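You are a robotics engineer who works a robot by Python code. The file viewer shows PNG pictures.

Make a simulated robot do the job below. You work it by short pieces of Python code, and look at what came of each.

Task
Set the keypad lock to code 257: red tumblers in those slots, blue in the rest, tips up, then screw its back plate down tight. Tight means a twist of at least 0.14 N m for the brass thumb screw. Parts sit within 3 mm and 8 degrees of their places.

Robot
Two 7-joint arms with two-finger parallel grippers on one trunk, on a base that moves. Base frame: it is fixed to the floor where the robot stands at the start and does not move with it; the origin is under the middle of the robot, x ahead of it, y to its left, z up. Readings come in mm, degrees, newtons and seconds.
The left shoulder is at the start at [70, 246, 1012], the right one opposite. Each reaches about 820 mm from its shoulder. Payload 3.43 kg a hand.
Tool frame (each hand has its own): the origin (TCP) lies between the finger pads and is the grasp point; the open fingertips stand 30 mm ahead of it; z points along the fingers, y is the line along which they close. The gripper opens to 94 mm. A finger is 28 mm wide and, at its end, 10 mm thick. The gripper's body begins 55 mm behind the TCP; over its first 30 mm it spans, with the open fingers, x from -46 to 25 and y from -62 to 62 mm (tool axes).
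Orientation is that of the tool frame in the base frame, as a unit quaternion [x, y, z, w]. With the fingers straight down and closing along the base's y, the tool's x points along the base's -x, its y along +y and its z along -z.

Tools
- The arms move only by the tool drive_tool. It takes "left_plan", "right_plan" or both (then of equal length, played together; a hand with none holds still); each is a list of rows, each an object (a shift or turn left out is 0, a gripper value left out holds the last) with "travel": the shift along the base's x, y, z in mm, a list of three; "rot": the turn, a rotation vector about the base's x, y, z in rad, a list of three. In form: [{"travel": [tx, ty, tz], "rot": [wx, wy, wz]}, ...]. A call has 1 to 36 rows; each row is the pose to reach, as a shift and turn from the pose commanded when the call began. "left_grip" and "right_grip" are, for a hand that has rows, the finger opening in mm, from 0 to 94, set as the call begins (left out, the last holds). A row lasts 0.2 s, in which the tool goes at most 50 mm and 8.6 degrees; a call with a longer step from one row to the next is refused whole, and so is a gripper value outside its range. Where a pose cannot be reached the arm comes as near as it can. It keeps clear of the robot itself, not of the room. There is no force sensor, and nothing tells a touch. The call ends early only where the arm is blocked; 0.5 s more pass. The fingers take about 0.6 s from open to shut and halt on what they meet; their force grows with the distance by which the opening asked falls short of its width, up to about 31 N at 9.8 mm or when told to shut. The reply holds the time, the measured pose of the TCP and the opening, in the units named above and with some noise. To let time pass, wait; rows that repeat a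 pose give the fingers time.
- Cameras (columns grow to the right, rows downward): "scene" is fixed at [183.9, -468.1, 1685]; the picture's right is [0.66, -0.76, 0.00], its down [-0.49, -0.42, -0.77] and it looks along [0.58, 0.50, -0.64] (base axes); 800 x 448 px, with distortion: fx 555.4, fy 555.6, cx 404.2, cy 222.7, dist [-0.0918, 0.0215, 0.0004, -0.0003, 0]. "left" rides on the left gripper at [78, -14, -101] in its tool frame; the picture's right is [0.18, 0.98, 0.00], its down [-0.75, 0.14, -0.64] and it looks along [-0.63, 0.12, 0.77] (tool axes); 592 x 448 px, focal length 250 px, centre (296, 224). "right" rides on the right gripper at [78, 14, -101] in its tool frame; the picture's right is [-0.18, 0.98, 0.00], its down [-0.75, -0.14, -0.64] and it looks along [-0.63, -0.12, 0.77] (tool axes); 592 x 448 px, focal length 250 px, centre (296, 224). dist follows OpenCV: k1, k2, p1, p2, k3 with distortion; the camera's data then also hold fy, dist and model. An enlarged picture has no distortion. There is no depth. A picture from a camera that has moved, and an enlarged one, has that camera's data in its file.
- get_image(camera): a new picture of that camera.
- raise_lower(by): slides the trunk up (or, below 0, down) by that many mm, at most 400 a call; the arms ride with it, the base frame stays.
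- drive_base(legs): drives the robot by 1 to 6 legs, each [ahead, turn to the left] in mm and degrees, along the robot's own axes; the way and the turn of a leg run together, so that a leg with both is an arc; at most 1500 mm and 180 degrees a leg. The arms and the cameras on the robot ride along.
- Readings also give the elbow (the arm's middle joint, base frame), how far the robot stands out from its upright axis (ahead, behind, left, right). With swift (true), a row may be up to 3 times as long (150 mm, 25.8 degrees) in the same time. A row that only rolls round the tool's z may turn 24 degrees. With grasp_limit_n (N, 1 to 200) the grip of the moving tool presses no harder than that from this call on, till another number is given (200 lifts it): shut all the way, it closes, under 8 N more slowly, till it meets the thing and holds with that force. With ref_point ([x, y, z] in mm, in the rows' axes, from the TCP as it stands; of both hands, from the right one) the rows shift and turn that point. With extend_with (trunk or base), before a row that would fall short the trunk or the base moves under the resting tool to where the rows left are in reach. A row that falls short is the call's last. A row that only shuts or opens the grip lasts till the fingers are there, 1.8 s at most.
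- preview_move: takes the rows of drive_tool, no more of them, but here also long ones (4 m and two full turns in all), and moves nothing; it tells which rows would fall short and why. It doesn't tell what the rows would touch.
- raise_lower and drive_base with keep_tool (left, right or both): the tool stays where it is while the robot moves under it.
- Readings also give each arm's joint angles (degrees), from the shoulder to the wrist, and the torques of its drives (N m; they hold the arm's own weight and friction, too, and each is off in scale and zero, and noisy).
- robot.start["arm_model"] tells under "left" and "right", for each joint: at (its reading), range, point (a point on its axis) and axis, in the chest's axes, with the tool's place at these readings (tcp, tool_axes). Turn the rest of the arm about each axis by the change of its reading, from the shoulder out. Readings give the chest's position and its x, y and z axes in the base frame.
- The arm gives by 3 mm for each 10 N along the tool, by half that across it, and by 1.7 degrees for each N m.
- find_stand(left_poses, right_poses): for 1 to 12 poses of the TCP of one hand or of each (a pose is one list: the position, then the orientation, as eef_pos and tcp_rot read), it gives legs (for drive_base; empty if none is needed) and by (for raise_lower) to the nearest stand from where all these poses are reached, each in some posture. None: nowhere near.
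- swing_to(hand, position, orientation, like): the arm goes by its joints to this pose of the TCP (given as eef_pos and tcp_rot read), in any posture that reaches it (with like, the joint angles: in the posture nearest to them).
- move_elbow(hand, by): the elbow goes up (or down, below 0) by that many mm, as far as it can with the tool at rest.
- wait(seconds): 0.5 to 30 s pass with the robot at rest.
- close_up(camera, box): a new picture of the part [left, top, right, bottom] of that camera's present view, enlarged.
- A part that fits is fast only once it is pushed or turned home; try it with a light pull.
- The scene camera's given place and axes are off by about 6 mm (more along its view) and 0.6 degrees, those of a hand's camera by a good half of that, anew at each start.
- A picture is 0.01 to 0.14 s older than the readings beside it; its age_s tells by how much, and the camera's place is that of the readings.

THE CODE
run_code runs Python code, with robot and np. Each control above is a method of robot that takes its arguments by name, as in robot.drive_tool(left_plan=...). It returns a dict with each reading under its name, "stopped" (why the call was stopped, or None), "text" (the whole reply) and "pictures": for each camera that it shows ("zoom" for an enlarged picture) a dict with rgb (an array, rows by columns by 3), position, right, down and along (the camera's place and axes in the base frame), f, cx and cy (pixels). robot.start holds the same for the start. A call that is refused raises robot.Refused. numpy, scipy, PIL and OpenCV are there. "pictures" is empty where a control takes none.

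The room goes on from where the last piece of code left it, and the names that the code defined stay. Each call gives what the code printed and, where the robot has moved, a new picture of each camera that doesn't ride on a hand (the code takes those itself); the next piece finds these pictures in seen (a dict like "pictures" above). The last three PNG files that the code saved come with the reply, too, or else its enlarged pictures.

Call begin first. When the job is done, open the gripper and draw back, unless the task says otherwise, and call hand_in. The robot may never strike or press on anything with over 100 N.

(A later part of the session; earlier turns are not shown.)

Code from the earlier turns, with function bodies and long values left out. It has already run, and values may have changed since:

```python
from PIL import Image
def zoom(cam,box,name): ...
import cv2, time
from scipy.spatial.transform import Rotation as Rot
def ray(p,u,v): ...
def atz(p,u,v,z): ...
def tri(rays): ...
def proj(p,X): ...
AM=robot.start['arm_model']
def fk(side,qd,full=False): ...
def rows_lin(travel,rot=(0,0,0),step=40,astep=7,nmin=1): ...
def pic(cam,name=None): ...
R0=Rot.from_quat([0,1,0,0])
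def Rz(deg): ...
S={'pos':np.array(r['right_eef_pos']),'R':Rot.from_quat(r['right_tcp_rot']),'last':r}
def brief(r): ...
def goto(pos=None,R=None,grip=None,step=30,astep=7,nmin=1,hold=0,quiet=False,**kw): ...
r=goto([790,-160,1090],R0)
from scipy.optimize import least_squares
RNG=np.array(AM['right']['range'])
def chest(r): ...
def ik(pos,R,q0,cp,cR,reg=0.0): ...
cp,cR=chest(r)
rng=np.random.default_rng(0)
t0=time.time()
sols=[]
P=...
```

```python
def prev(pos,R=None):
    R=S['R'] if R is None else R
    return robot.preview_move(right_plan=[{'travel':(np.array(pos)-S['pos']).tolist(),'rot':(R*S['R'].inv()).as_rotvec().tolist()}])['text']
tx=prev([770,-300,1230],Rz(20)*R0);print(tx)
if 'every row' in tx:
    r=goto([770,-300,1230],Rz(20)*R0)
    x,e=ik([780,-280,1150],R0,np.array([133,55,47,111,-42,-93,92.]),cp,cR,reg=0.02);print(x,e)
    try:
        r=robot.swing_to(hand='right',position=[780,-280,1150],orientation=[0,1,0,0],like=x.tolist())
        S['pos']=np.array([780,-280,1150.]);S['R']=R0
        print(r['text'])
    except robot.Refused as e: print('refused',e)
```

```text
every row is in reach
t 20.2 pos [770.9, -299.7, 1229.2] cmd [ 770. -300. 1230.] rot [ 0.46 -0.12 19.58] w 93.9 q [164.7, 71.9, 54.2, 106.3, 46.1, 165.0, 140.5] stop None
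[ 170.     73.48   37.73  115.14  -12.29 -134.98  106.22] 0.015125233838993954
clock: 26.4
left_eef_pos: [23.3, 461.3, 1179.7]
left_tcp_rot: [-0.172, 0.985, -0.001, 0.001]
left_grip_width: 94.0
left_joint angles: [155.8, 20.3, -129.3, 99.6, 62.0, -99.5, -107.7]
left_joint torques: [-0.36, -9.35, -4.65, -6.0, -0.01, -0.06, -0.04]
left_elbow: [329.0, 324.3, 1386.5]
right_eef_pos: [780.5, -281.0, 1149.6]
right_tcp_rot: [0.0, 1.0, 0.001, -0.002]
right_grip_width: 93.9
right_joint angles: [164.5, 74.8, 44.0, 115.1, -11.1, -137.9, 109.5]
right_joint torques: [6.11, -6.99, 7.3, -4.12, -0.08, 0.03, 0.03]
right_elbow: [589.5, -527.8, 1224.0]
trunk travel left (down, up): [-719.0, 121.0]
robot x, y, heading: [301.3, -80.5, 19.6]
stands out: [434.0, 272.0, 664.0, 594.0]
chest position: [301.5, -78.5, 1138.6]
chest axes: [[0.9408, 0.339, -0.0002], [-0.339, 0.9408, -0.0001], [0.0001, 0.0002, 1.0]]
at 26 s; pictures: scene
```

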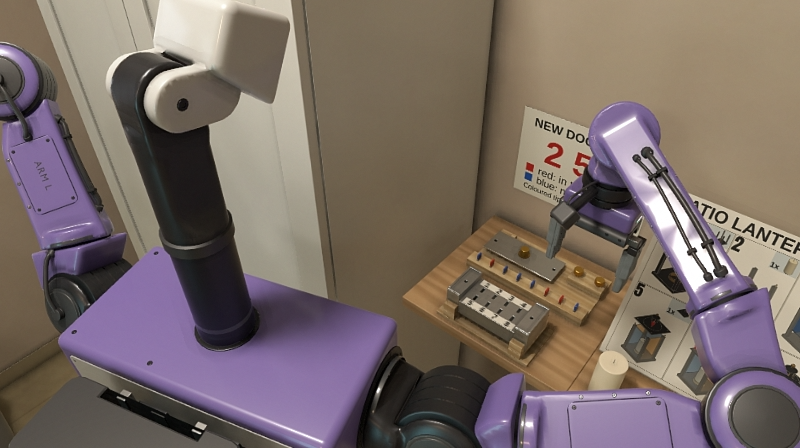

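```python
def sgoto(pos=None,R=None,**kw):
    pos=S['pos'] if pos is None else pos
    tx=prev(pos,R)
    if 'every row' not in tx: raise RuntimeError(tx)
    return goto(pos,R,**kw)
r=sgoto([800,-160,1050],R0)
print(r['text'])
pr=pic('right','right.png')
zr=zoom('right',[150,30,440,250],'zr.png')
print({k:v for k,v in zr.items() if k!='rgb'})
print({k:v for k,v in pr.items() if k!='rgb'})
```

```text
t 28.2 pos [802.2, -160.2, 1050.1] cmd [ 800. -160. 1050.] rot [ 0.11  0.23 -0.11] w 93.9 q [136.9, 58.0, 53.6, 115.2, -34.4, -103.3, 100.8] stop None
clock: 28.2
left_eef_pos: [23.4, 461.3, 1179.7]
left_tcp_rot: [-0.172, 0.985, -0.001, 0.001]
left_grip_width: 94.0
left_joint angles: [155.7, 20.4, -129.2, 99.9, 62.0, -99.1, -108.0]
left_joint torques: [-0.55, -9.4, -4.55, -6.18, -0.03, -0.06, -0.03]
left_elbow: [326.4, 324.4, 1389.3]
right_eef_pos: [802.2, -160.2, 1050.1]
right_tcp_rot: [0.001, 1.0, 0.001, -0.002]
right_grip_width: 93.9
right_joint angles: [136.9, 58.0, 53.6, 115.2, -34.4, -103.3, 100.8]
right_joint torques: [8.28, -2.66, 8.07, -3.75, -0.07, 0.12, -0.05]
right_elbow: [651.6, -461.5, 1255.8]
right joints allow a turn about the tool's z of: [150.0, -320.0]
trunk travel left (down, up): [-719.0, 121.0]
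robot x, y, heading: [301.3, -80.5, 19.6]
stands out: [498.0, 272.0, 664.0, 556.0]
chest position: [301.0, -78.1, 1141.1]
chest axes: [[0.9408, 0.339, -0.0002], [-0.339, 0.9408, -0.0001], [0.0001, 0.0002, 1.0]]
{'position': array([ 724.6, -145.3, 1152.3]), 'right': array([ 0.19,  0.98, -0.  ]), 'down': array([ 0.76, -0.14,  0.64]), 'along': array([ 0.63, -0.12, -0.77]), 'f': 509.7, 'cx': 298.0, 'cy': 395.1, 'age_s': 0.021}
{'position': array([ 724.6, -145.3, 1152.3]), 'right': array([ 0.19,  0.98, -0.  ]), 'down': array([ 0.76, -0.14,  0.64]), 'along': array([ 0.63, -0.12, -0.77]), 'f': 250.3, 'cx': 296.0, 'cy': 224.0, 'age_s': 0.021, 'tcp': None}
at 28 s; pictures: scene, right.png, zr.png
```

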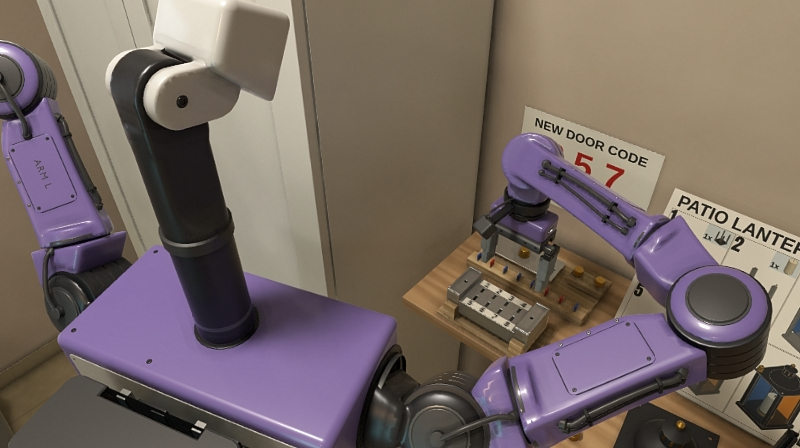

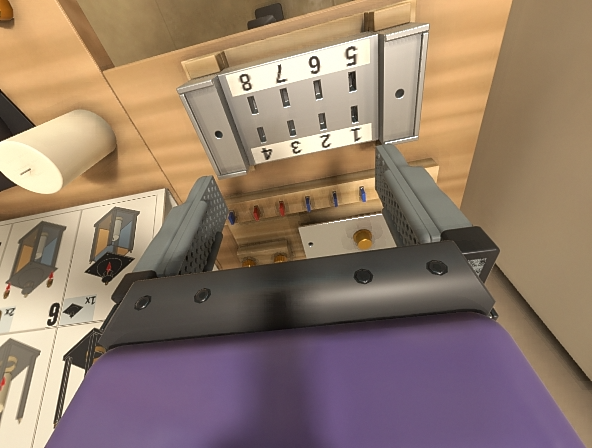

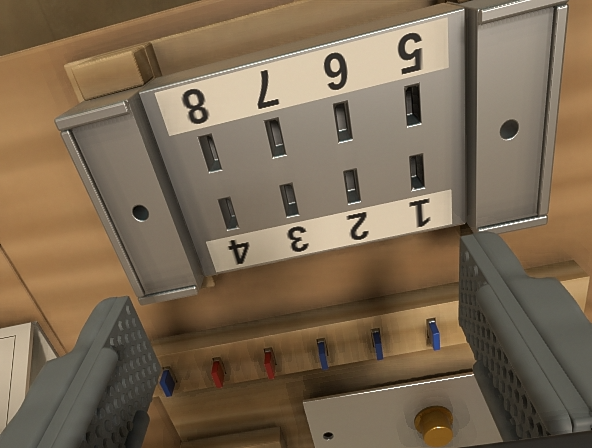

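```python
za=zoom('right',[235,55,375,160],'za.png')
zb=zoom('right',[275,165,375,240],'zb.png')
zc=zoom('scene',[520,270,590,320],'zc.png')
```

```text
at 28 s; pictures: za.png, zb.png, zc.png
```

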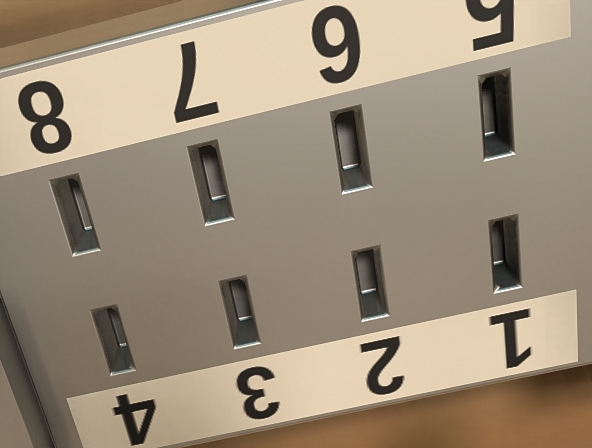

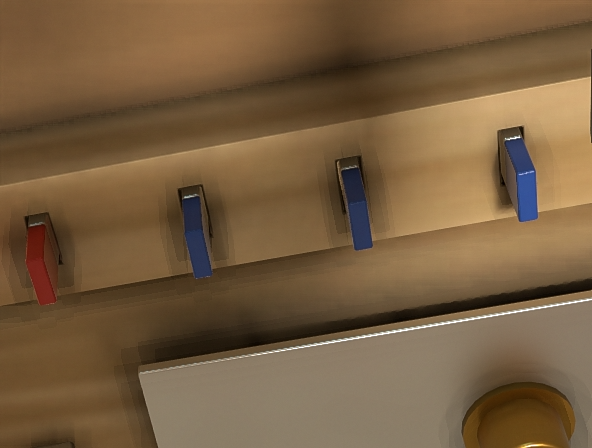

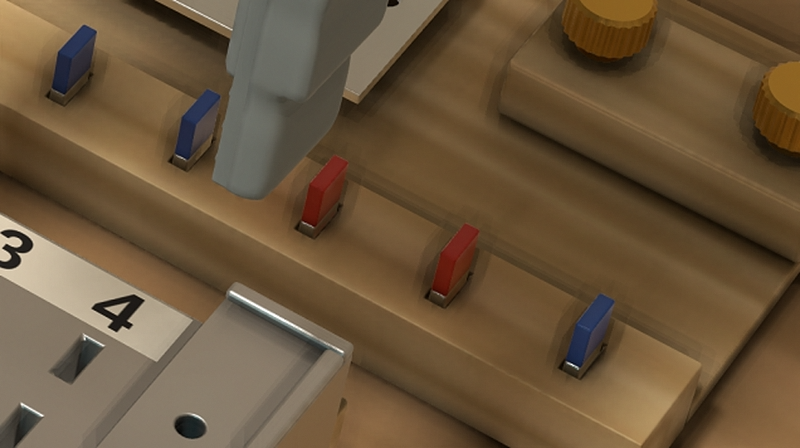

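```python
def snap(cam,X,half=60,name=None):
    # zoom centred on world point X; half = half width in native px
    p=robot.get_image(camera=cam)['pictures'][cam] if cam=='right' else robot.start['pictures']['scene']
    u,v=proj(p,X);W,H=(592,448) if cam!='scene' else (800,448)
    hh=half*H/W
    u=np.clip(u,half,W-half);v=np.clip(v,hh,H-hh)
    z=robot.close_up(camera=cam,box=[int(round(u-half)),int(round(v-hh)),int(round(u+half)),int(round(v+hh))])['pictures']['zoom']
    if name: Image.fromarray(z['rgb']).save(name)
    return z
VIEWS=[]
def Rx(d): return Rot.from_rotvec([np.radians(d),0,0])
def Ry(d): return Rot.from_rotvec([0,np.radians(d),0])
L=np.array([790,-160,943.])
poses=[([790,-160,1030],R0),([760,-190,1030],R0),([770,-130,1040],Rz(-40)*R0),([790,-150,1030],Rz(-85)*R0),([790,-165,1040],Rz(-130)*R0),
       ([790,-160,1030],R0),([780,-170,1030],Rz(45)*R0),([790,-165,1030],Rz(90)*R0),([800,-160,1030],Ry(20)*R0),([770,-160,1030],Ry(-15)*R0),([780,-160,1040],Rx(15)*R0),([780,-160,1040],Rx(-15)*R0),([790,-160,1080],R0)]
for P,R in poses:
    try: r=sgoto(P,R,hold=1)
    except RuntimeError as e: print('skip',P,e);continue
    robot.wait(seconds=0.5)
    z=snap('right',L,115)
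    VIEWS.append(z)
W=np.vstack([np.hstack([cv2.resize(v['rgb'],(296,224)) for v in (VIEWS+VIEWS[:4])[i:i+4]]) for i in range(0,12,4)])
Image.fromarray(W).save('m.png')
```

```text
t 28.8 pos [790.1, -160.7, 1032.3] cmd [ 790. -160. 1030.] rot [ 0.23  0.23 -0.11] w 93.9 q [136.1, 59.2, 52.5, 118.7, -37.8, -100.3, 101.6] stop None
t 30.5 pos [760.2, -188.5, 1031.4] cmd [ 760. -190. 1030.] rot [ 0.23  0.23 -0.11] w 93.9 q [141.2, 67.9, 50.4, 126.7, -37.2, -105.4, 105.2] stop None
t 33.0 pos [771.5, -131.2, 1040.5] cmd [ 770. -130. 1040.] rot [  0.    -0.12 -39.88] w 93.9 q [141.5, 51.4, 48.7, 119.4, -34.6, -94.1, 141.8] stop None
t 35.6 pos [790.2, -150.6, 1029.8] cmd [ 790. -150. 1030.] rot [ -0.13   0.38 -84.89] w 93.9 q [153.2, 44.7, 31.2, 117.9, -31.6, -82.3, 172.5] stop None
t 38.0 pos [791.4, -165.3, 1039.5] cmd [ 790. -165. 1040.] rot [   0.      0.   -129.84] w 93.9 q [169.1, 6.2, 2.9, 118.5, 7.7, -59.9, 172.7] stop None
t 42.8 pos [790.1, -161.2, 1027.6] cmd [ 790. -160. 1030.] rot [ 0.11 -0.23  0.  ] w 93.9 q [159.7, 38.6, 22.4, 119.0, -27.7, -75.1, 79.7] stop None
t 45.1 pos [780.4, -170.7, 1028.6] cmd [ 780. -170. 1030.] rot [ 0.   -0.12 44.82] w 93.9 q [155.7, 50.7, 30.4, 121.7, -34.0, -85.9, 45.3] stop None
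t 47.4 pos [790.8, -165.4, 1029.4] cmd [ 790. -165. 1030.] rot [-0.    0.13 90.  ] w 93.9 q [146.7, 54.8, 40.0, 119.0, -36.1, -92.7, 5.0] stop None
t 51.0 pos [801.0, -160.5, 1029.1] cmd [ 800. -160. 1030.] rot [ 0.12 19.92 -0.23] w 93.9 q [149.4, 32.7, 21.5, 102.4, -1.4, -92.2, 70.2] stop None
t 53.4 pos [771.2, -158.5, 1030.0] cmd [ 770. -160. 1030.] rot [  0.23 -14.93  -0.23] w 93.9 q [169.5, 36.7, 19.5, 132.5, -45.6, -62.7, 90.9] stop None
t 55.2 pos [779.9, -160.0, 1038.4] cmd [ 780. -160. 1040.] rot [14.82  0.    0.11] w 93.9 q [159.1, 61.6, 29.2, 123.8, -35.4, -79.0, 84.0] stop None
t 57.3 pos [780.2, -161.7, 1041.0] cmd [ 780. -160. 1040.] rot [-15.06   0.     0.  ] w 93.9 q [152.6, 35.4, 32.8, 116.1, -26.3, -94.8, 96.1] stop None
t 58.9 pos [790.3, -161.0, 1079.9] cmd [ 790. -160. 1080.] rot [0.11 0.11 0.  ] w 93.9 q [157.4, 47.4, 34.2, 115.2, -24.7, -93.2, 89.9] stop None
at 59 s; pictures: scene, m.png
```

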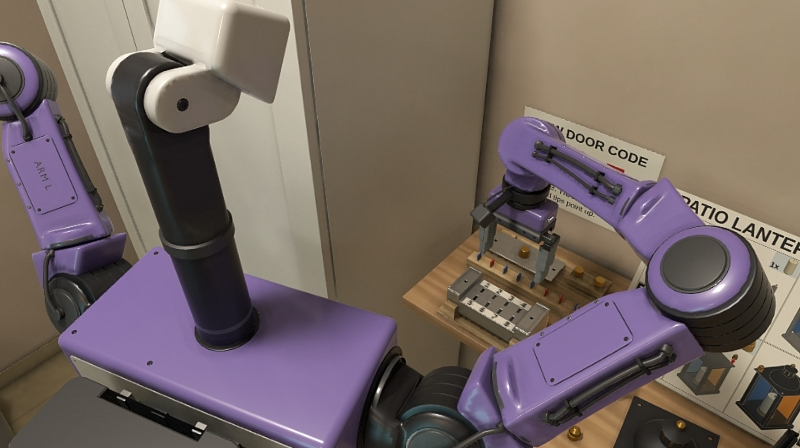

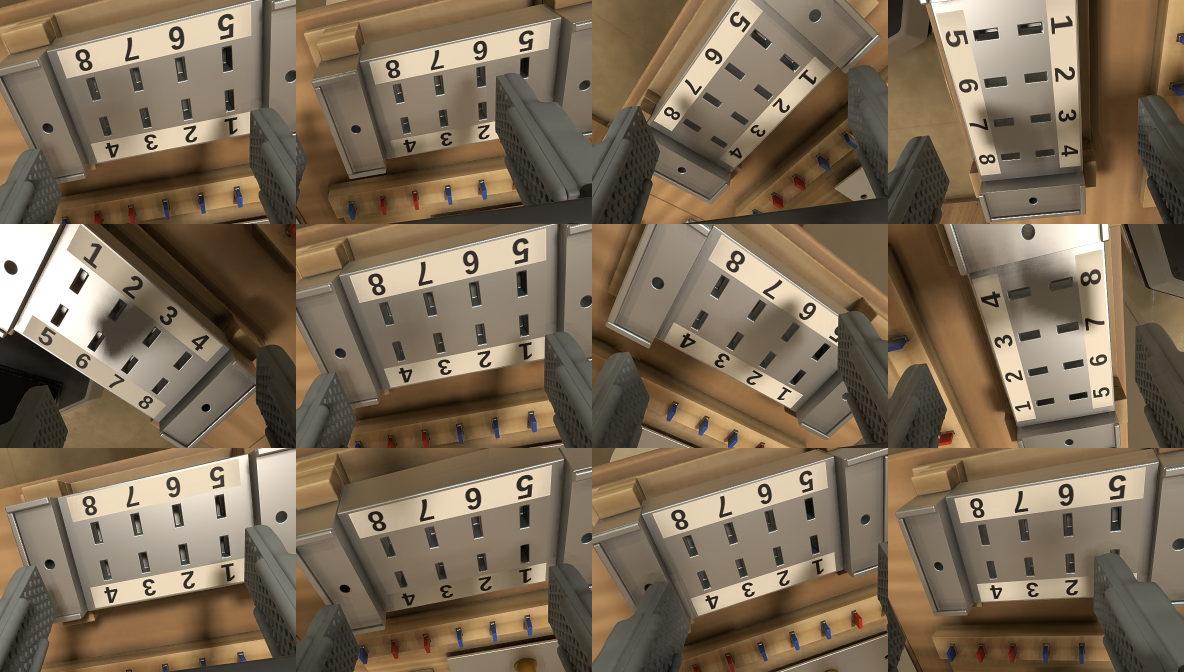

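```python
def rect(p,z,x0,x1,y0,y1,s=5):
    # top view: up = +x, left = +y
    xs=x1-(np.arange(int((x1-x0)*s))+0.5)/s; ys=y1-(np.arange(int((y1-y0)*s))+0.5)/s
    X,Y=np.meshgrid(xs,ys,indexing='ij')
    D=np.stack([X,Y,np.full_like(X,z)],-1)-np.array(p['position'])
    w=D@np.array(p['along'])
    U=p['cx']+p['f']*(D@np.array(p['right']))/w; V=p['cy']+p['f']*(D@np.array(p['down']))/w
    return cv2.remap(p['rgb'],(U-0.5).astype(np.float32),(V-0.5).astype(np.float32),cv2.INTER_CUBIC)
RE=[rect(v,943,745,835,-220,-100,3.3) for v in VIEWS]
Image.fromarray(np.vstack([np.hstack(RE[i:i+3]) for i in range(0,12,3)])).save('m.png')
Image.fromarray(rect(VIEWS[0],943,740,840,-250,-70,6)).save('r0.png')
```

```text
at 59 s; pictures: m.png, r0.png
```

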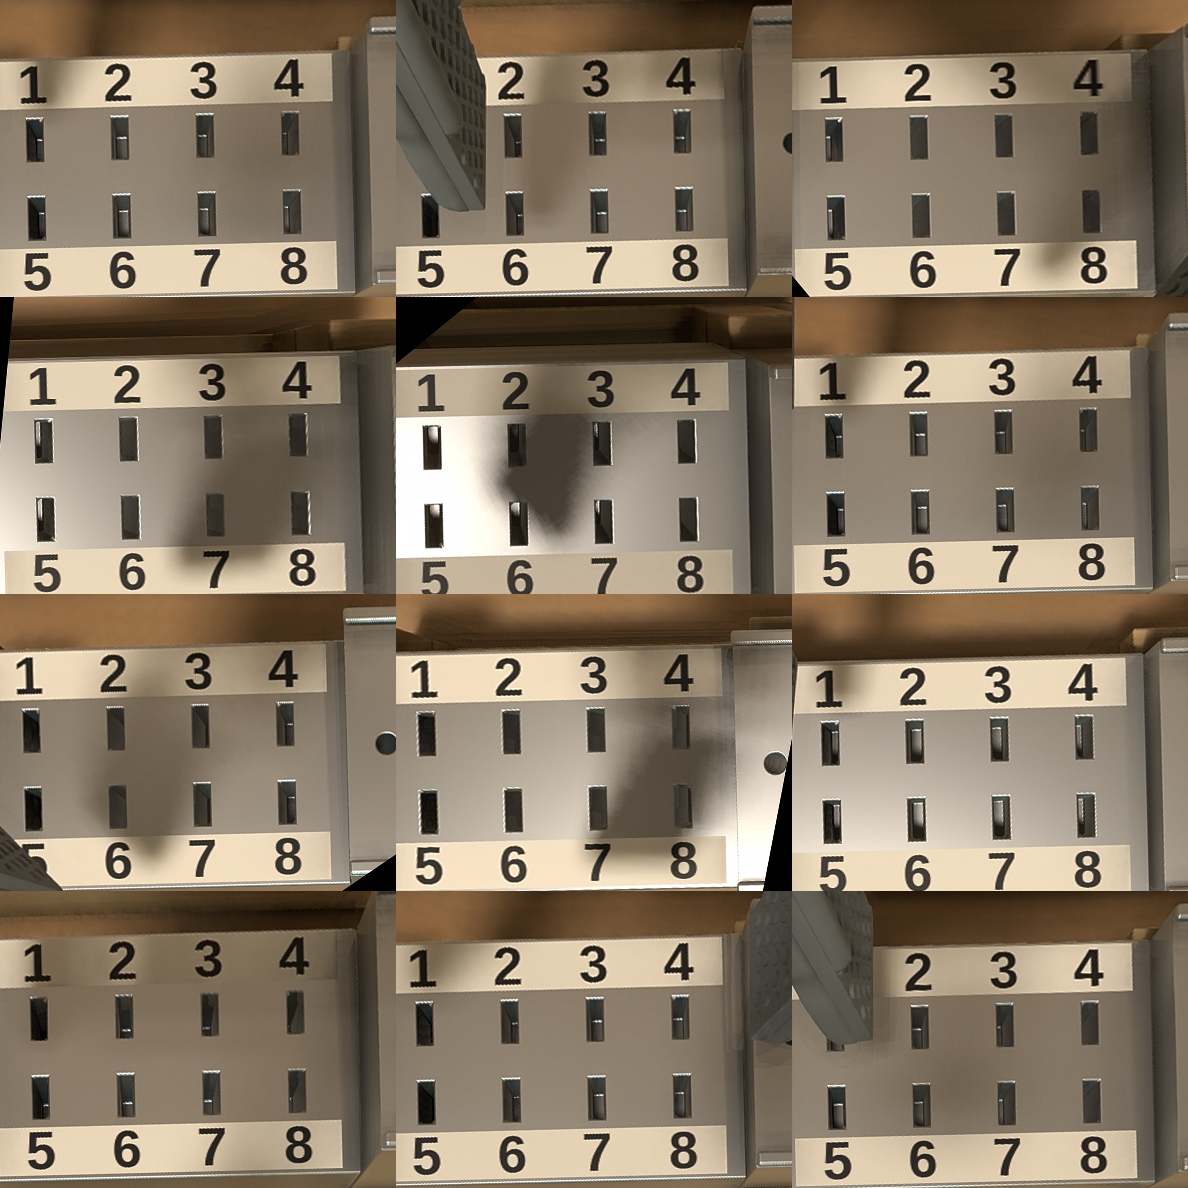

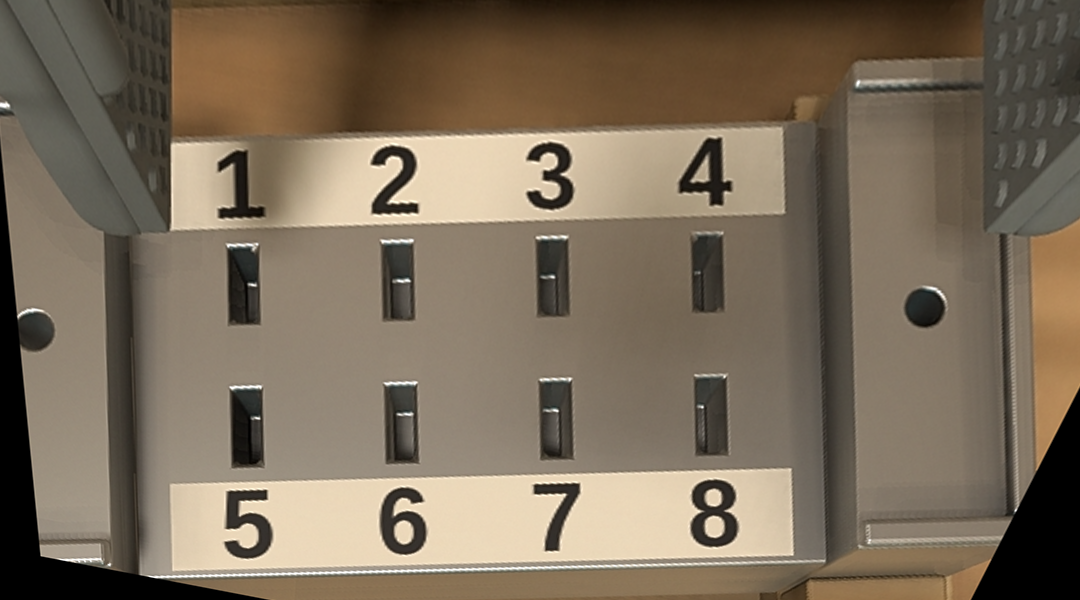

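```python
def gray(a): return cv2.cvtColor(a,cv2.COLOR_RGB2GRAY).astype(np.float32)
s=6;BX=(730,850,-250,-70)
def px2w(c,r_,z,B=BX,s=6): return np.array([B[1]-(r_+0.5)/s,B[3]-(c+0.5)/s,z])
def w2px(X,B=BX,s=6): return np.array([(B[3]-X[1])*s-0.5,(B[1]-X[0])*s-0.5])
ref=np.log(gray(rect(VIEWS[5],943,*BX,s))+10)
dig=np.array([[240,186],[395,181],[550,176],[706,172],[247,524],[403,520],[557,516],[714,513]])+[0,60]
TP=[ref[v-42:v+43,u-36:u+37] for u,v in dig]
def subpix(res):
    _,mx,_,(c,r_)=cv2.minMaxLoc(res)
    if 0<c<res.shape[1]-1 and 0<r_<res.shape[0]-1:
        dc=0.5*(res[r_,c-1]-res[r_,c+1])/(res[r_,c-1]-2*mx+res[r_,c+1]);dr=0.5*(res[r_-1,c]-res[r_+1,c])/(res[r_-1,c]-2*mx+res[r_+1,c])
        return mx,c+dc,r_+dr
    return 0,c,r_
def match_digits(p,z=943,m=40,thr=0.8,centres=None):
    g=np.log(gray(rect(p,z,*BX,s))+10);out={}
    for k,(u,v) in enumerate(dig if centres is None else centres):
        u=int(u);v=int(v)
        res=cv2.matchTemplate(g[v-42-m:v+43+m,u-36-m:u+37+m],TP[k],cv2.TM_CCOEFF_NORMED)
        mx,c,r_=subpix(res)
        if mx>thr: out[k]=(proj(p,px2w(u-m+c,v-m+r_,z)),mx)
    return out
OBS=[match_digits(v) for v in VIEWS]
print([[round(o[k][1],2) for k in o] for o in OBS])
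def corr(p,d):
    Rc=np.array([p['right'],p['down'],p['along']]).T
    U,_,Vt=np.linalg.svd(Rc);Rc=U@Vt
    q_=dict(p);q_['position']=np.array(p['position'])+Rc@d[:3]
    Rn=Rc@Rot.from_rotvec(np.radians(d[3:6])).as_matrix()
    q_['right'],q_['down'],q_['along']=Rn.T
    if len(d)>6: q_['f']=p['f']*(1+d[6]/100)
    return q_
def solve(per=True,sp=0.3,sr=0.07,foc=False):
    n=len(VIEWS)
    def f(x):
        d=x[:7].copy();X=x[7:31].reshape(8,3);e=x[31:].reshape(n,6);res=[]
        if not foc: d[6]=0
        for i,(v,o) in enumerate(zip(VIEWS,OBS)):
            c=corr(corr(v,e[i]),d)
            for k in o: res+=list((proj(c,X[k])-o[k][0])/0.3)
        return np.r_[res,x[:3]/3,x[3:6]/0.4,x[6]/0.5,(e[:,:3]/sp).ravel(),(e[:,3:]/sr).ravel()]
    x0=np.r_[np.zeros(7),np.array([px2w(u,v,943) for u,v in dig]).ravel(),np.zeros(6*n)]
    return least_squares(f,x0,loss='soft_l1',max_nfev=25)
for foc in [False,True]:
    so=solve(foc=foc);x=so.x
    print('cost',so.cost,'d',x[:7],'sd',np.sqrt(np.diag(np.linalg.inv(so.jac.T@so.jac)))[:10]);print(x[7:31].reshape(8,3));print(x[31:].reshape(-1,6))
    if not foc: x_nof=x.copy()
```

```text
[[0.99, 0.99, 0.99, 0.99, 0.99, 1.0, 1.0, 0.99], [0.96, 0.98, 0.97, 0.99, 1.0, 0.98, 0.99], [0.91, 0.99, 0.98, 0.96, 0.99, 0.99, 0.99, 0.96], [0.94, 0.98, 0.98, 0.98, 0.99, 0.99, 0.9, 0.99], [0.93, 0.95, 0.97, 0.98, 0.99, 0.99, 0.99, 0.99], [1.0, 1.0, 1.0, 1.0, 1.0, 1.0, 1.0, 1.0], [0.93, 0.98, 0.98, 0.98, 0.98, 0.98, 1.0], [0.94, 0.99, 0.98, 0.98, 0.98, 0.99, 0.93, 0.89], [0.98, 0.99, 0.98, 0.99, 0.99, 0.99, 0.99, 1.0], [0.99, 0.98, 0.99, 0.99, 0.99, 0.99, 0.99, 0.99], [0.98, 0.98, 0.98, 0.99, 0.99, 0.99, 0.99, 0.99], [0.99, 0.99, 0.99, 0.98, 0.99, 0.99, 0.99], [0.93, 0.99, 0.99, 0.97, 0.99, 0.99, 0.99, 0.99]]
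cost 69.07642533893032 d [-0.35 -1.76  0.04  0.02  0.11  0.47 -0.  ] sd [0.58 1.49 1.9  0.08 0.19 0.23 0.5  0.34 0.43 2.5 ]
[[ 807.57 -108.55  943.98]
 [ 808.22 -134.22  943.96]
 [ 808.87 -159.78  943.88]
 [ 809.35 -185.49  943.83]
 [ 751.68 -109.55  944.09]
 [ 752.2  -135.31  944.04]
 [ 752.73 -160.7   943.97]
 [ 753.09 -186.53  943.92]]
[[-0.59  0.26  1.13 -0.07 -0.02  0.01]
 [-1.72  0.22  0.12 -0.03  0.06  0.03]
 [-0.05 -0.04  0.11  0.01 -0.    0.06]
 [-0.55 -0.14 -0.34  0.04 -0.02 -0.02]
 [ 1.04  0.16  0.24 -0.01 -0.13 -0.21]
 [ 0.77  0.2   0.08 -0.04  0.13  0.02]
 [-0.17 -0.39 -0.42 -0.05 -0.04  0.03]
 [ 0.18 -0.26  0.1  -0.19  0.04  0.02]
 [ 0.37  0.82  0.67 -0.65  0.09 -0.01]
 [ 0.09 -1.78 -1.14 -0.01 -0.01  0.01]
 [-2.72 -0.26  0.31  0.04 -0.06 -0.01]
 [ 1.31  0.1  -0.09 -0.01  0.08  0.04]
 [-0.54  0.17 -0.15 -0.03 -0.05 -0.03]]
cost 69.38894977200206 d [-0.34 -1.76 -0.    0.03  0.11  0.47  0.09] sd [0.58 1.49 1.89 0.09 0.19 0.23 0.26 0.34 0.43 2.5 ]
[[ 807.56 -108.57  943.97]
 [ 808.2  -134.23  943.96]
 [ 808.85 -159.77  943.89]
 [ 809.33 -185.46  943.83]
 [ 751.69 -109.57  944.08]
 [ 752.22 -135.32  944.03]
 [ 752.75 -160.69  943.96]
 [ 753.1  -186.51  943.91]]
[[-0.59  0.26  1.13 -0.07 -0.02  0.  ]
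 [-1.73  0.22  0.12 -0.03  0.07  0.03]
 [-0.05 -0.03  0.09  0.01 -0.    0.06]
 [-0.56 -0.14 -0.35  0.04 -0.02 -0.02]
 [ 1.06  0.15  0.25 -0.01 -0.14 -0.2 ]
 [ 0.77  0.2   0.08 -0.04  0.13  0.02]
 [-0.17 -0.39 -0.42 -0.05 -0.04  0.03]
 [ 0.18 -0.25  0.1  -0.19  0.04  0.02]
 [ 0.38  0.82  0.67 -0.65  0.09 -0.01]
 [ 0.09 -1.78 -1.13 -0.01 -0.01  0.01]
 [-2.72 -0.26  0.31  0.04 -0.06 -0.01]
 [ 1.31  0.1  -0.09 -0.01  0.09  0.04]
 [-0.54  0.16 -0.15 -0.03 -0.05 -0.03]]
at 59 s; pictures: none, as the robot has not moved
```

```python
st=robot.start
Rs=Rot.from_quat(st['right_tcp_rot'])
# nominal mount from many readings
def camR(p):
    Rc=np.array([p['right'],p['down'],p['along']]).T
    U,_,Vt=np.linalg.svd(Rc);return U@Vt
r=robot.wait(seconds=0.5);p=pic('right')
Rt=Rot.from_quat(r['right_tcp_rot']).as_matrix()
print(Rt.T@(p['position']-np.array(r['right_eef_pos'])), (Rt.T@camR(p)).T.round(4).tolist())
ms=[];
for i in range(8):
    r=robot.wait(seconds=0.5);p=pic('right');Rt=Rot.from_quat(r['right_tcp_rot']).as_matrix()
    ms.append(np.r_[Rt.T@(p['position']-np.array(r['right_eef_pos'])),Rot.from_matrix(Rt.T@camR(p)).as_rotvec()])
    print(r['right_eef_pos'],r['right_tcp_rot'],p['position'],np.degrees(Rot.from_matrix(camR(p)).as_rotvec()),r['chest position'])
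ms=np.array(ms);print(ms.mean(0).tolist(),ms.std(0).tolist())
MT=ms.mean(0)[:3];MR=Rot.from_rotvec(ms.mean(0)[3:]).as_matrix()
def tool_of(p):
    Rt=camR(p)@MR.T
    return np.array(p['position'])-Rt@MT,Rot.from_matrix(Rt)
E=x_nof[31:].reshape(-1,6)
for (P,R),v,e in zip(poses,VIEWS,E):
    a,Ra=tool_of(v);b,Rb=tool_of(corr(v,e))
    print(P,'read-cmd',a-P,'true-cmd',b-P,np.degrees((Ra*R.inv()).as_rotvec()),np.degrees((Rb*R.inv()).as_rotvec()))
```

```text
[  76.43   15.45 -101.65] [[-0.1819, 0.9833, 0.0004], [-0.7544, -0.1393, -0.6415], [-0.6307, -0.117, 0.7671]]
[790.4, -160.7, 1079.5] [0.001, 1.0, 0.0, -0.001] [ 714.2 -145.2 1181.3] [112.14  93.14  33.65] [301.6, -78.3, 1139.5]
[790.4, -160.7, 1079.5] [0.001, 1.0, 0.0, -0.001] [ 714.2 -145.2 1181.3] [112.14  93.14  33.65] [301.6, -78.3, 1139.5]
[790.4, -160.7, 1079.5] [0.001, 1.0, 0.0, -0.001] [ 714.2 -145.2 1181.3] [112.15  93.14  33.66] [301.6, -78.3, 1139.5]
[790.4, -160.7, 1079.5] [0.001, 1.0, 0.0, -0.001] [ 714.2 -145.2 1181.3] [112.15  93.14  33.66] [301.6, -78.3, 1139.5]
[790.4, -160.7, 1079.5] [0.001, 1.0, 0.0, -0.001] [ 714.2 -145.2 1181.3] [112.15  93.14  33.66] [301.6, -78.3, 1139.5]
[790.4, -160.7, 1079.5] [0.001, 1.0, 0.0, -0.001] [ 714.2 -145.2 1181.3] [112.15  93.14  33.66] [301.6, -78.3, 1139.5]
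[790.4, -160.7, 1079.5] [0.001, 1.0, 0.0, -0.001] [ 714.2 -145.2 1181.3] [112.15  93.14  33.66] [301.6, -78.3, 1139.5]
[790.4, -160.7, 1079.5] [0.001, 1.0, 0.0, -0.001] [ 714.2 -145.2 1181.3] [112.15  93.14  33.66] [301.6, -78.3, 1139.5]
[76.43429473141049, 15.34736570526859, -101.64736570526858, -0.5052684283031352, -0.60810930160585, 1.6742053676000197] [0.0, 1.7763568394002505e-15, 1.4210854715202004e-14, 2.187286387446774e-05, 4.951249321295921e-05, 2.826495373252232e-05]
[790, -160, 1030] read-cmd [-1.7  -0.83  1.45] true-cmd [-0.79 -1.65  0.85] [ 0.13  0.2  -0.31] [ 0.11  0.13 -0.33]
[760, -190, 1030] read-cmd [-1.34  0.91  0.74] true-cmd [-1.34 -0.69  0.82] [ 0.02  0.16 -0.36] [ 0.09  0.11 -0.34]
[770, -130, 1040] read-cmd [-0.17  0.18 -0.46] true-cmd [-0.19  0.13 -0.59] [-0.09 -0.11  0.15] [-0.06 -0.13  0.1 ]
[790, -150, 1030] read-cmd [-0.19 -0.77 -0.84] true-cmd [-0.75 -0.32 -0.72] [0.01 0.15 0.08] [0.05 0.17 0.08]
[790, -165, 1040] read-cmd [-0.33  0.92  0.01] true-cmd [-0.1   0.16 -0.06] [-0.03  0.12 -0.14] [ 0.14  0.28 -0.07]
[790, -160, 1030] read-cmd [-1.42 -2.19 -1.45] true-cmd [-0.95 -1.2  -1.32] [ 0.06 -0.24 -0.26] [ 0.16 -0.3  -0.19]
[780, -170, 1030] read-cmd [ 0.06 -1.54 -1.17] true-cmd [-0.19 -2.02 -1.03] [ 0.11 -0.08 -0.29] [ 0.13 -0.13 -0.34]
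[790, -165, 1030] read-cmd [ 1.37 -1.74 -0.84] true-cmd [ 1.14 -1.48 -0.83] [-0.05  0.1  -0.3 ] [ 0.15  0.11 -0.29]
[800, -160, 1030] read-cmd [-1.44 -0.83 -0.79] true-cmd [ 1.01 -0.69 -0.72] [-0.03 -0.09 -0.34] [-0.07 -0.74 -0.25]
[770, -160, 1030] read-cmd [-0.54 -0.5  -0.48] true-cmd [-2.44 -0.04 -1.25] [ 0.22  0.07 -0.32] [ 0.22  0.06 -0.33]
[780, -160, 1040] read-cmd [-0.61 -0.03  0.27] true-cmd [-1.2  -2.61 -0.89] [-0.22 -0.13 -0.16] [-0.27 -0.07 -0.18]
[780, -160, 1040] read-cmd [-1.46 -1.74  0.57] true-cmd [-1.14 -0.29  0.34] [-0.02 -0.12 -0.13] [ 0.06 -0.14 -0.1 ]
[790, -160, 1080] read-cmd [ 0.4  -0.86 -0.4 ] true-cmd [ 0.37 -1.52 -0.14] [ 0.02  0.11 -0.12] [-0.04  0.09 -0.12]
at 64 s; pictures: scene
```

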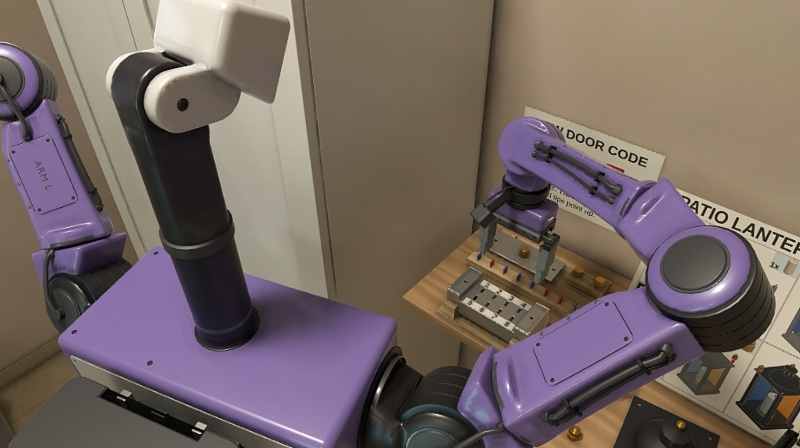

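```python
MT=np.array([78,14,-101.])
FP={}
for w in [94,50,14,3]:
    r=goto(grip=w,hold=3,quiet=True)
    FP[w]=(r['right_grip_width'],robot.close_up(camera='right',box=[176,110,416,290] if w>20 else [246,130,346,205])['pictures']['zoom'])
    print(FP[w][0])
Image.fromarray(np.vstack([np.hstack([FP[94][1]['rgb'],FP[50][1]['rgb']]),np.hstack([FP[14][1]['rgb'],FP[3][1]['rgb']])])).save('m.png')
pr=pic('right','right.png')
zs=zoom('scene',[480,220,570,300],'zs.png')
```

```text
93.9
49.4
13.5
3.4
at 69 s; pictures: scene, m.png, right.png, zs.png
```

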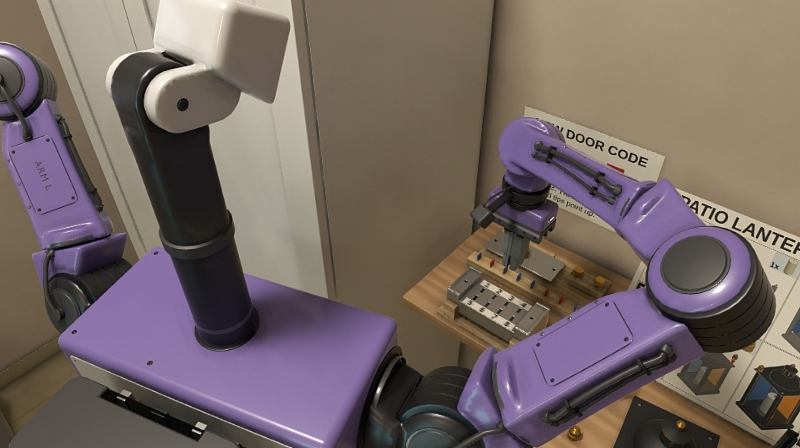

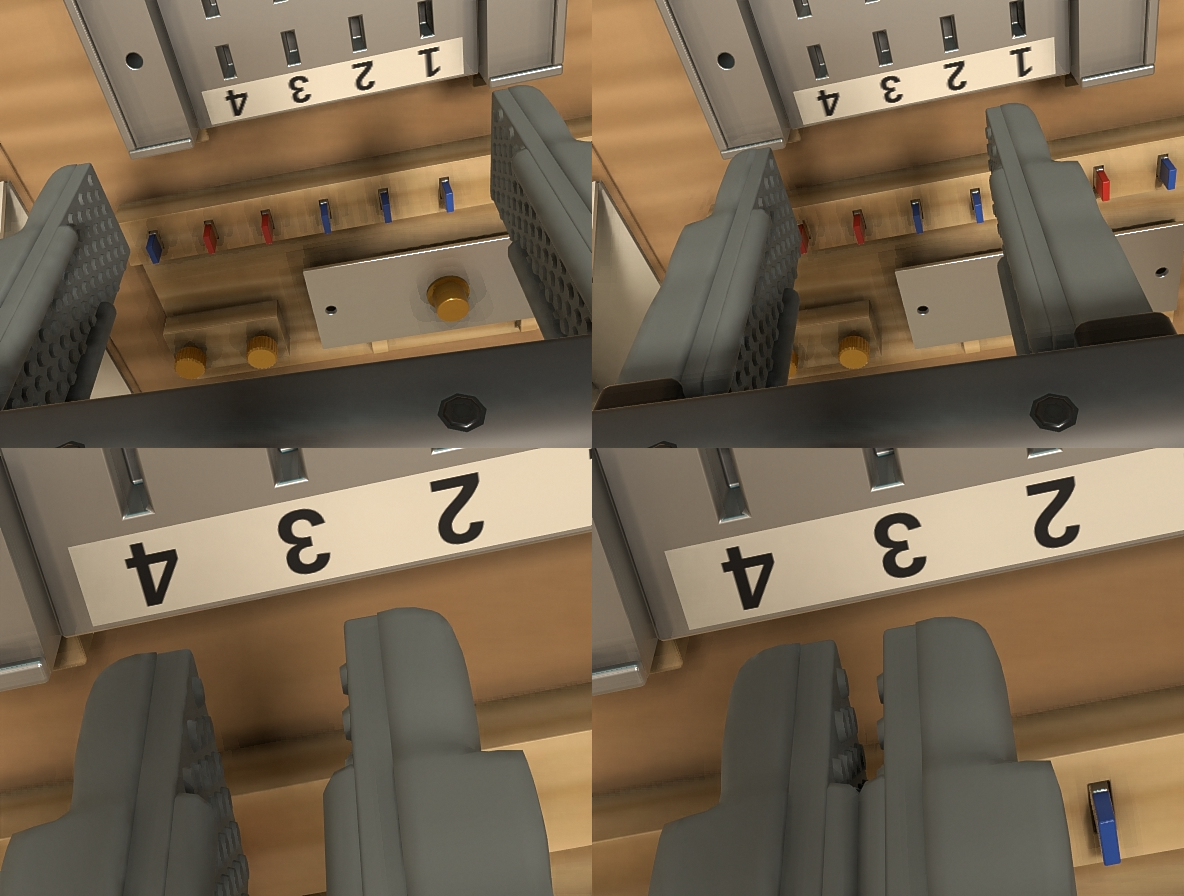

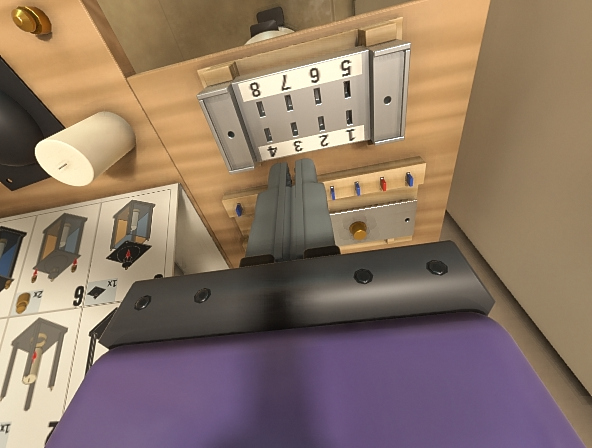

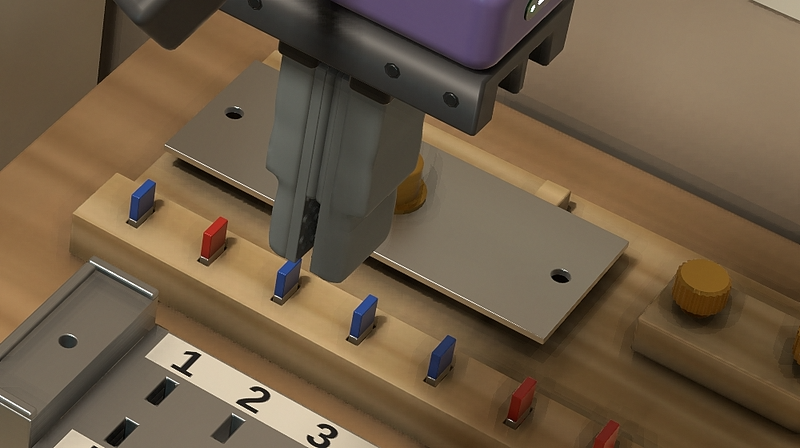

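```python
def incam(p,d=np.zeros(6)):
    # the same picture with the camera placed in the tool frame
    q_=dict(p);q_['position']=MT.copy();q_['right'],q_['down'],q_['along']=MR.T
    return corr(q_,d)
fo={94:[(90,163),(493,91)],50:[(180,147),(396,109)],14:[(189,202),(345,172)],3:[(241,193),(293,182)]}
def f(x):
    res=[]
    for w in fo:
        c=incam(FP[w][1],x_nof[:6])
        for sg,uv in zip([-1,1],fo[w]): res+=list((proj(c,[x[0],x[1]+sg*(FP[w][0]/2+x[3]),x[2]])-uv)/c['f']*140)
    return np.array(res)
so=least_squares(f,[10,0,30,0]);print(so.x,so.fun)
r=goto(grip=94,hold=2)
CMD=[(np.array(P,float),R) for P,R in poses]
VIEWS2=[]
for P,R,X in [([850,-160,1030],R0,[850,-160,930]),([870,-100,1010],R0,[885,-100,930]),([870,-165,1010],R0,[885,-165,930]),([870,-230,1010],R0,[885,-230,930]),([930,-230,1010],R0,[945,-240,930]),([930,-130,1010],R0,[930,-130,930]),([900,-130,1010],R0,[900,-130,930])]:
    r=sgoto(P,R,hold=2)
    z=snap('right',X,115);z['cmd']=(np.array(P,float),R);z['read']=np.array(r['right_eef_pos'])
    VIEWS2.append(z)
Image.fromarray(np.vstack([np.hstack([v['rgb'] for v in VIEWS2[i:i+2]]) for i in [0,2,4]])).save('m.png')
```

```text
[16.18 -0.05 33.89  0.95] [ 0.11  0.07  0.12 -0.04 -0.3   0.1  -0.38 -0.07  0.16 -0.09  0.1   0.1   0.02 -0.1   0.16  0.03]
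t 70.0 pos [791.2, -161.0, 1078.7] cmd [ 790. -160. 1080.] rot [ 0.    0.23 -0.11] w 94.0 q [157.5, 47.3, 34.1, 115.3, -24.6, -93.2, 90.0] stop None
t 71.3 pos [850.6, -157.7, 1031.0] cmd [ 850. -160. 1030.] rot [-0.11  0.23  0.  ] w 94.0 q [144.3, 44.6, 35.0, 105.1, -31.6, -86.7, 82.2] stop None
t 72.6 pos [870.5, -99.8, 1009.5] cmd [ 870. -100. 1010.] rot [0.   0.23 0.  ] w 94.0 q [134.8, 33.9, 39.8, 95.4, -29.8, -82.8, 81.9] stop None
t 73.7 pos [869.1, -165.1, 1008.9] cmd [ 870. -165. 1010.] rot [0.11 0.   0.11] w 94.0 q [140.4, 44.8, 35.0, 102.0, -34.2, -84.6, 79.3] stop None
t 75.0 pos [869.3, -229.9, 1007.9] cmd [ 870. -230. 1010.] rot [0.   0.11 0.  ] w 94.0 q [146.9, 55.0, 29.1, 105.3, -37.5, -89.0, 76.2] stop None
t 76.1 pos [928.7, -230.8, 1009.0] cmd [ 930. -230. 1010.] rot [0.   0.11 0.11] w 94.0 q [137.1, 48.5, 33.4, 89.3, -33.1, -89.4, 67.7] stop None
t 77.8 pos [929.8, -129.5, 1009.3] cmd [ 930. -130. 1010.] rot [-0.11  0.23  0.  ] w 94.0 q [129.4, 34.5, 40.1, 82.8, -28.3, -87.1, 73.7] stop None
t 78.9 pos [900.5, -128.8, 1011.0] cmd [ 900. -130. 1010.] rot [-0.11  0.11  0.  ] w 94.0 q [133.8, 36.4, 38.4, 91.0, -29.7, -84.8, 76.9] stop None
at 79 s; pictures: scene, m.png
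```

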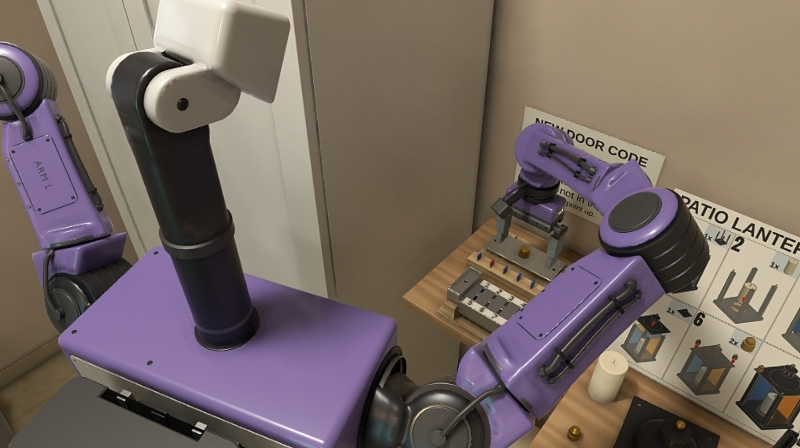

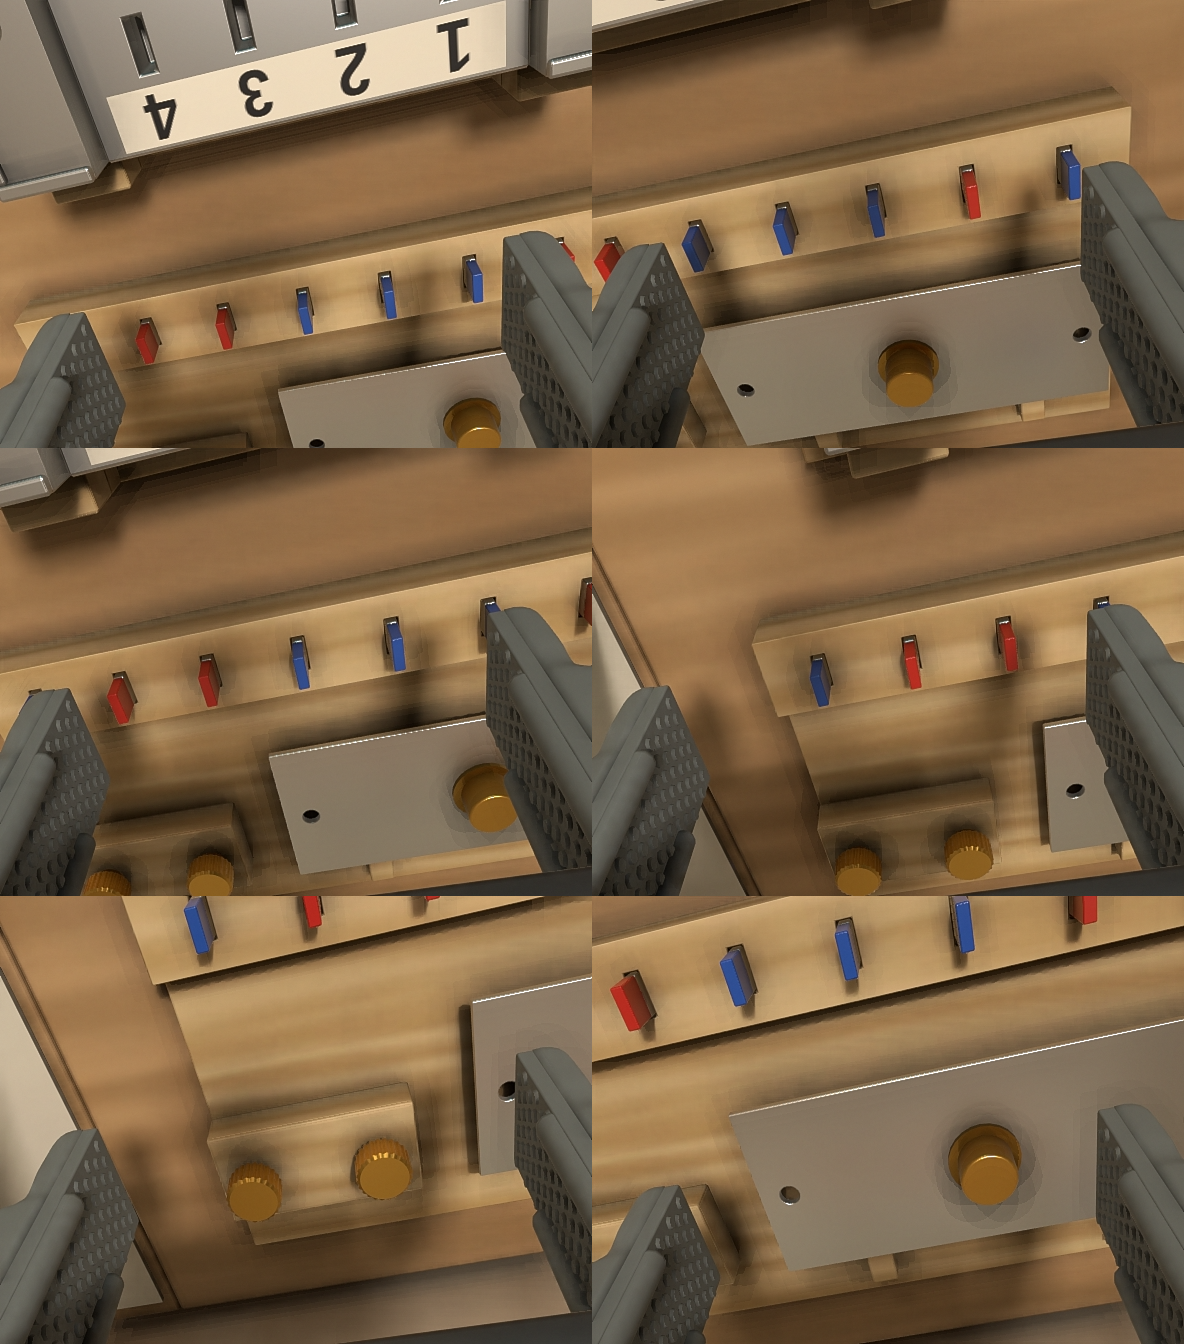

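```python
zf1=zoom('right',[170,165,250,225],'zf1.png')
zf2=zoom('right',[355,135,455,210],'zf2.png')
def camat(p,pos,R,d):
    q_=dict(p);Rt=R.as_matrix();q_['position']=pos+Rt@MT;q_['right'],q_['down'],q_['along']=(Rt@MR).T
    return corr(q_,d)
def solve2(sp=0.6,sr=0.08):
    n=len(VIEWS);TP_=[tool_of(v) for v in VIEWS]
    def f(x):
        d=x[:6];X=x[6:30].reshape(8,3);fx=x[30:33];e=x[33:].reshape(n,6);res=[]
        for i,(v,o) in enumerate(zip(VIEWS,OBS)):
            c=camat(v,(TP_[i][0]+CMD[i][0])/2+e[i,:3],Rot.from_rotvec(np.radians(e[i,3:]))*TP_[i][1],d)
            for k in o: res+=list((proj(c,X[k])-o[k][0])/0.3)
        for w in fo:
            c=incam(FP[w][1],d)
            for sg,uv in zip([-1,1],fo[w]): res+=list((proj(c,[fx[0],sg*(FP[w][0]/2+fx[2]),fx[1]])-uv)/c['f']*140/0.2)
        return np.r_[res,x[:3]/2.5,x[3:6]/0.4,(e[:,:3]/sp).ravel(),(e[:,3:]/sr).ravel()]
    x0=np.r_[np.zeros(6),np.array([px2w(u,v,943) for u,v in dig]).ravel(),14,30,1,np.zeros(6*n)]
    return least_squares(f,x0,loss='soft_l1',max_nfev=25)
so=solve2();x=so.x;sd=np.sqrt(np.diag(np.linalg.inv(so.jac.T@so.jac)))
print(so.cost,x[:6],sd[:6],'finger',x[30:33],sd[30:33]);print(x[6:30].reshape(8,3));print(x[33:].reshape(-1,6))
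print('cam in tool',incam(zf1,x[:6])['position'])
x2=x.copy()
```

```text
167.17019265077764 [ 0.14 -0.29 -0.08 -0.01 -0.01  0.05] [0.54 1.34 1.72 0.2  0.19 0.18] finger [15.75 30.86  0.68] [0.92 2.18 0.23]
[[ 808.59 -109.5   942.89]
 [ 809.34 -135.33  943.16]
 [ 810.11 -161.03  943.37]
 [ 810.75 -186.92  943.46]
 [ 752.36 -110.75  943.04]
 [ 753.01 -136.66  943.22]
 [ 753.66 -162.19  943.4 ]
 [ 754.14 -188.18  943.58]]
[[ 0.42 -0.71  0.02 -0.38 -0.1  -0.04]
 [-0.12 -0.77  0.34 -0.34 -0.02 -0.01]
 [ 0.53  0.33 -0.26  0.11 -0.28 -0.01]
 [ 0.76 -0.12 -0.17 -0.03 -0.59  0.03]
 [ 1.1  -0.68  0.12 -0.58 -0.84  0.09]
 [ 0.17  0.05 -0.53 -0.03  0.    0.06]
 [-0.39 -1.1  -0.19 -0.79  0.1  -0.07]
 [ 0.26 -1.18 -0.19 -0.85 -0.   -0.03]
 [ 1.23 -0.31 -0.09 -0.09 -1.28  0.01]
 [-1.24  0.21 -0.71 -0.01  0.63  0.05]
 [-0.46 -1.02 -0.42 -0.97  0.23 -0.09]
 [-0.01  0.48 -0.1   0.11 -0.01  0.05]
 [ 0.27 -0.31  0.21 -0.26 -0.16  0.  ]]
cam in tool [  78.24   14.19 -100.87]
at 79 s; pictures: zf1.png, zf2.png
```

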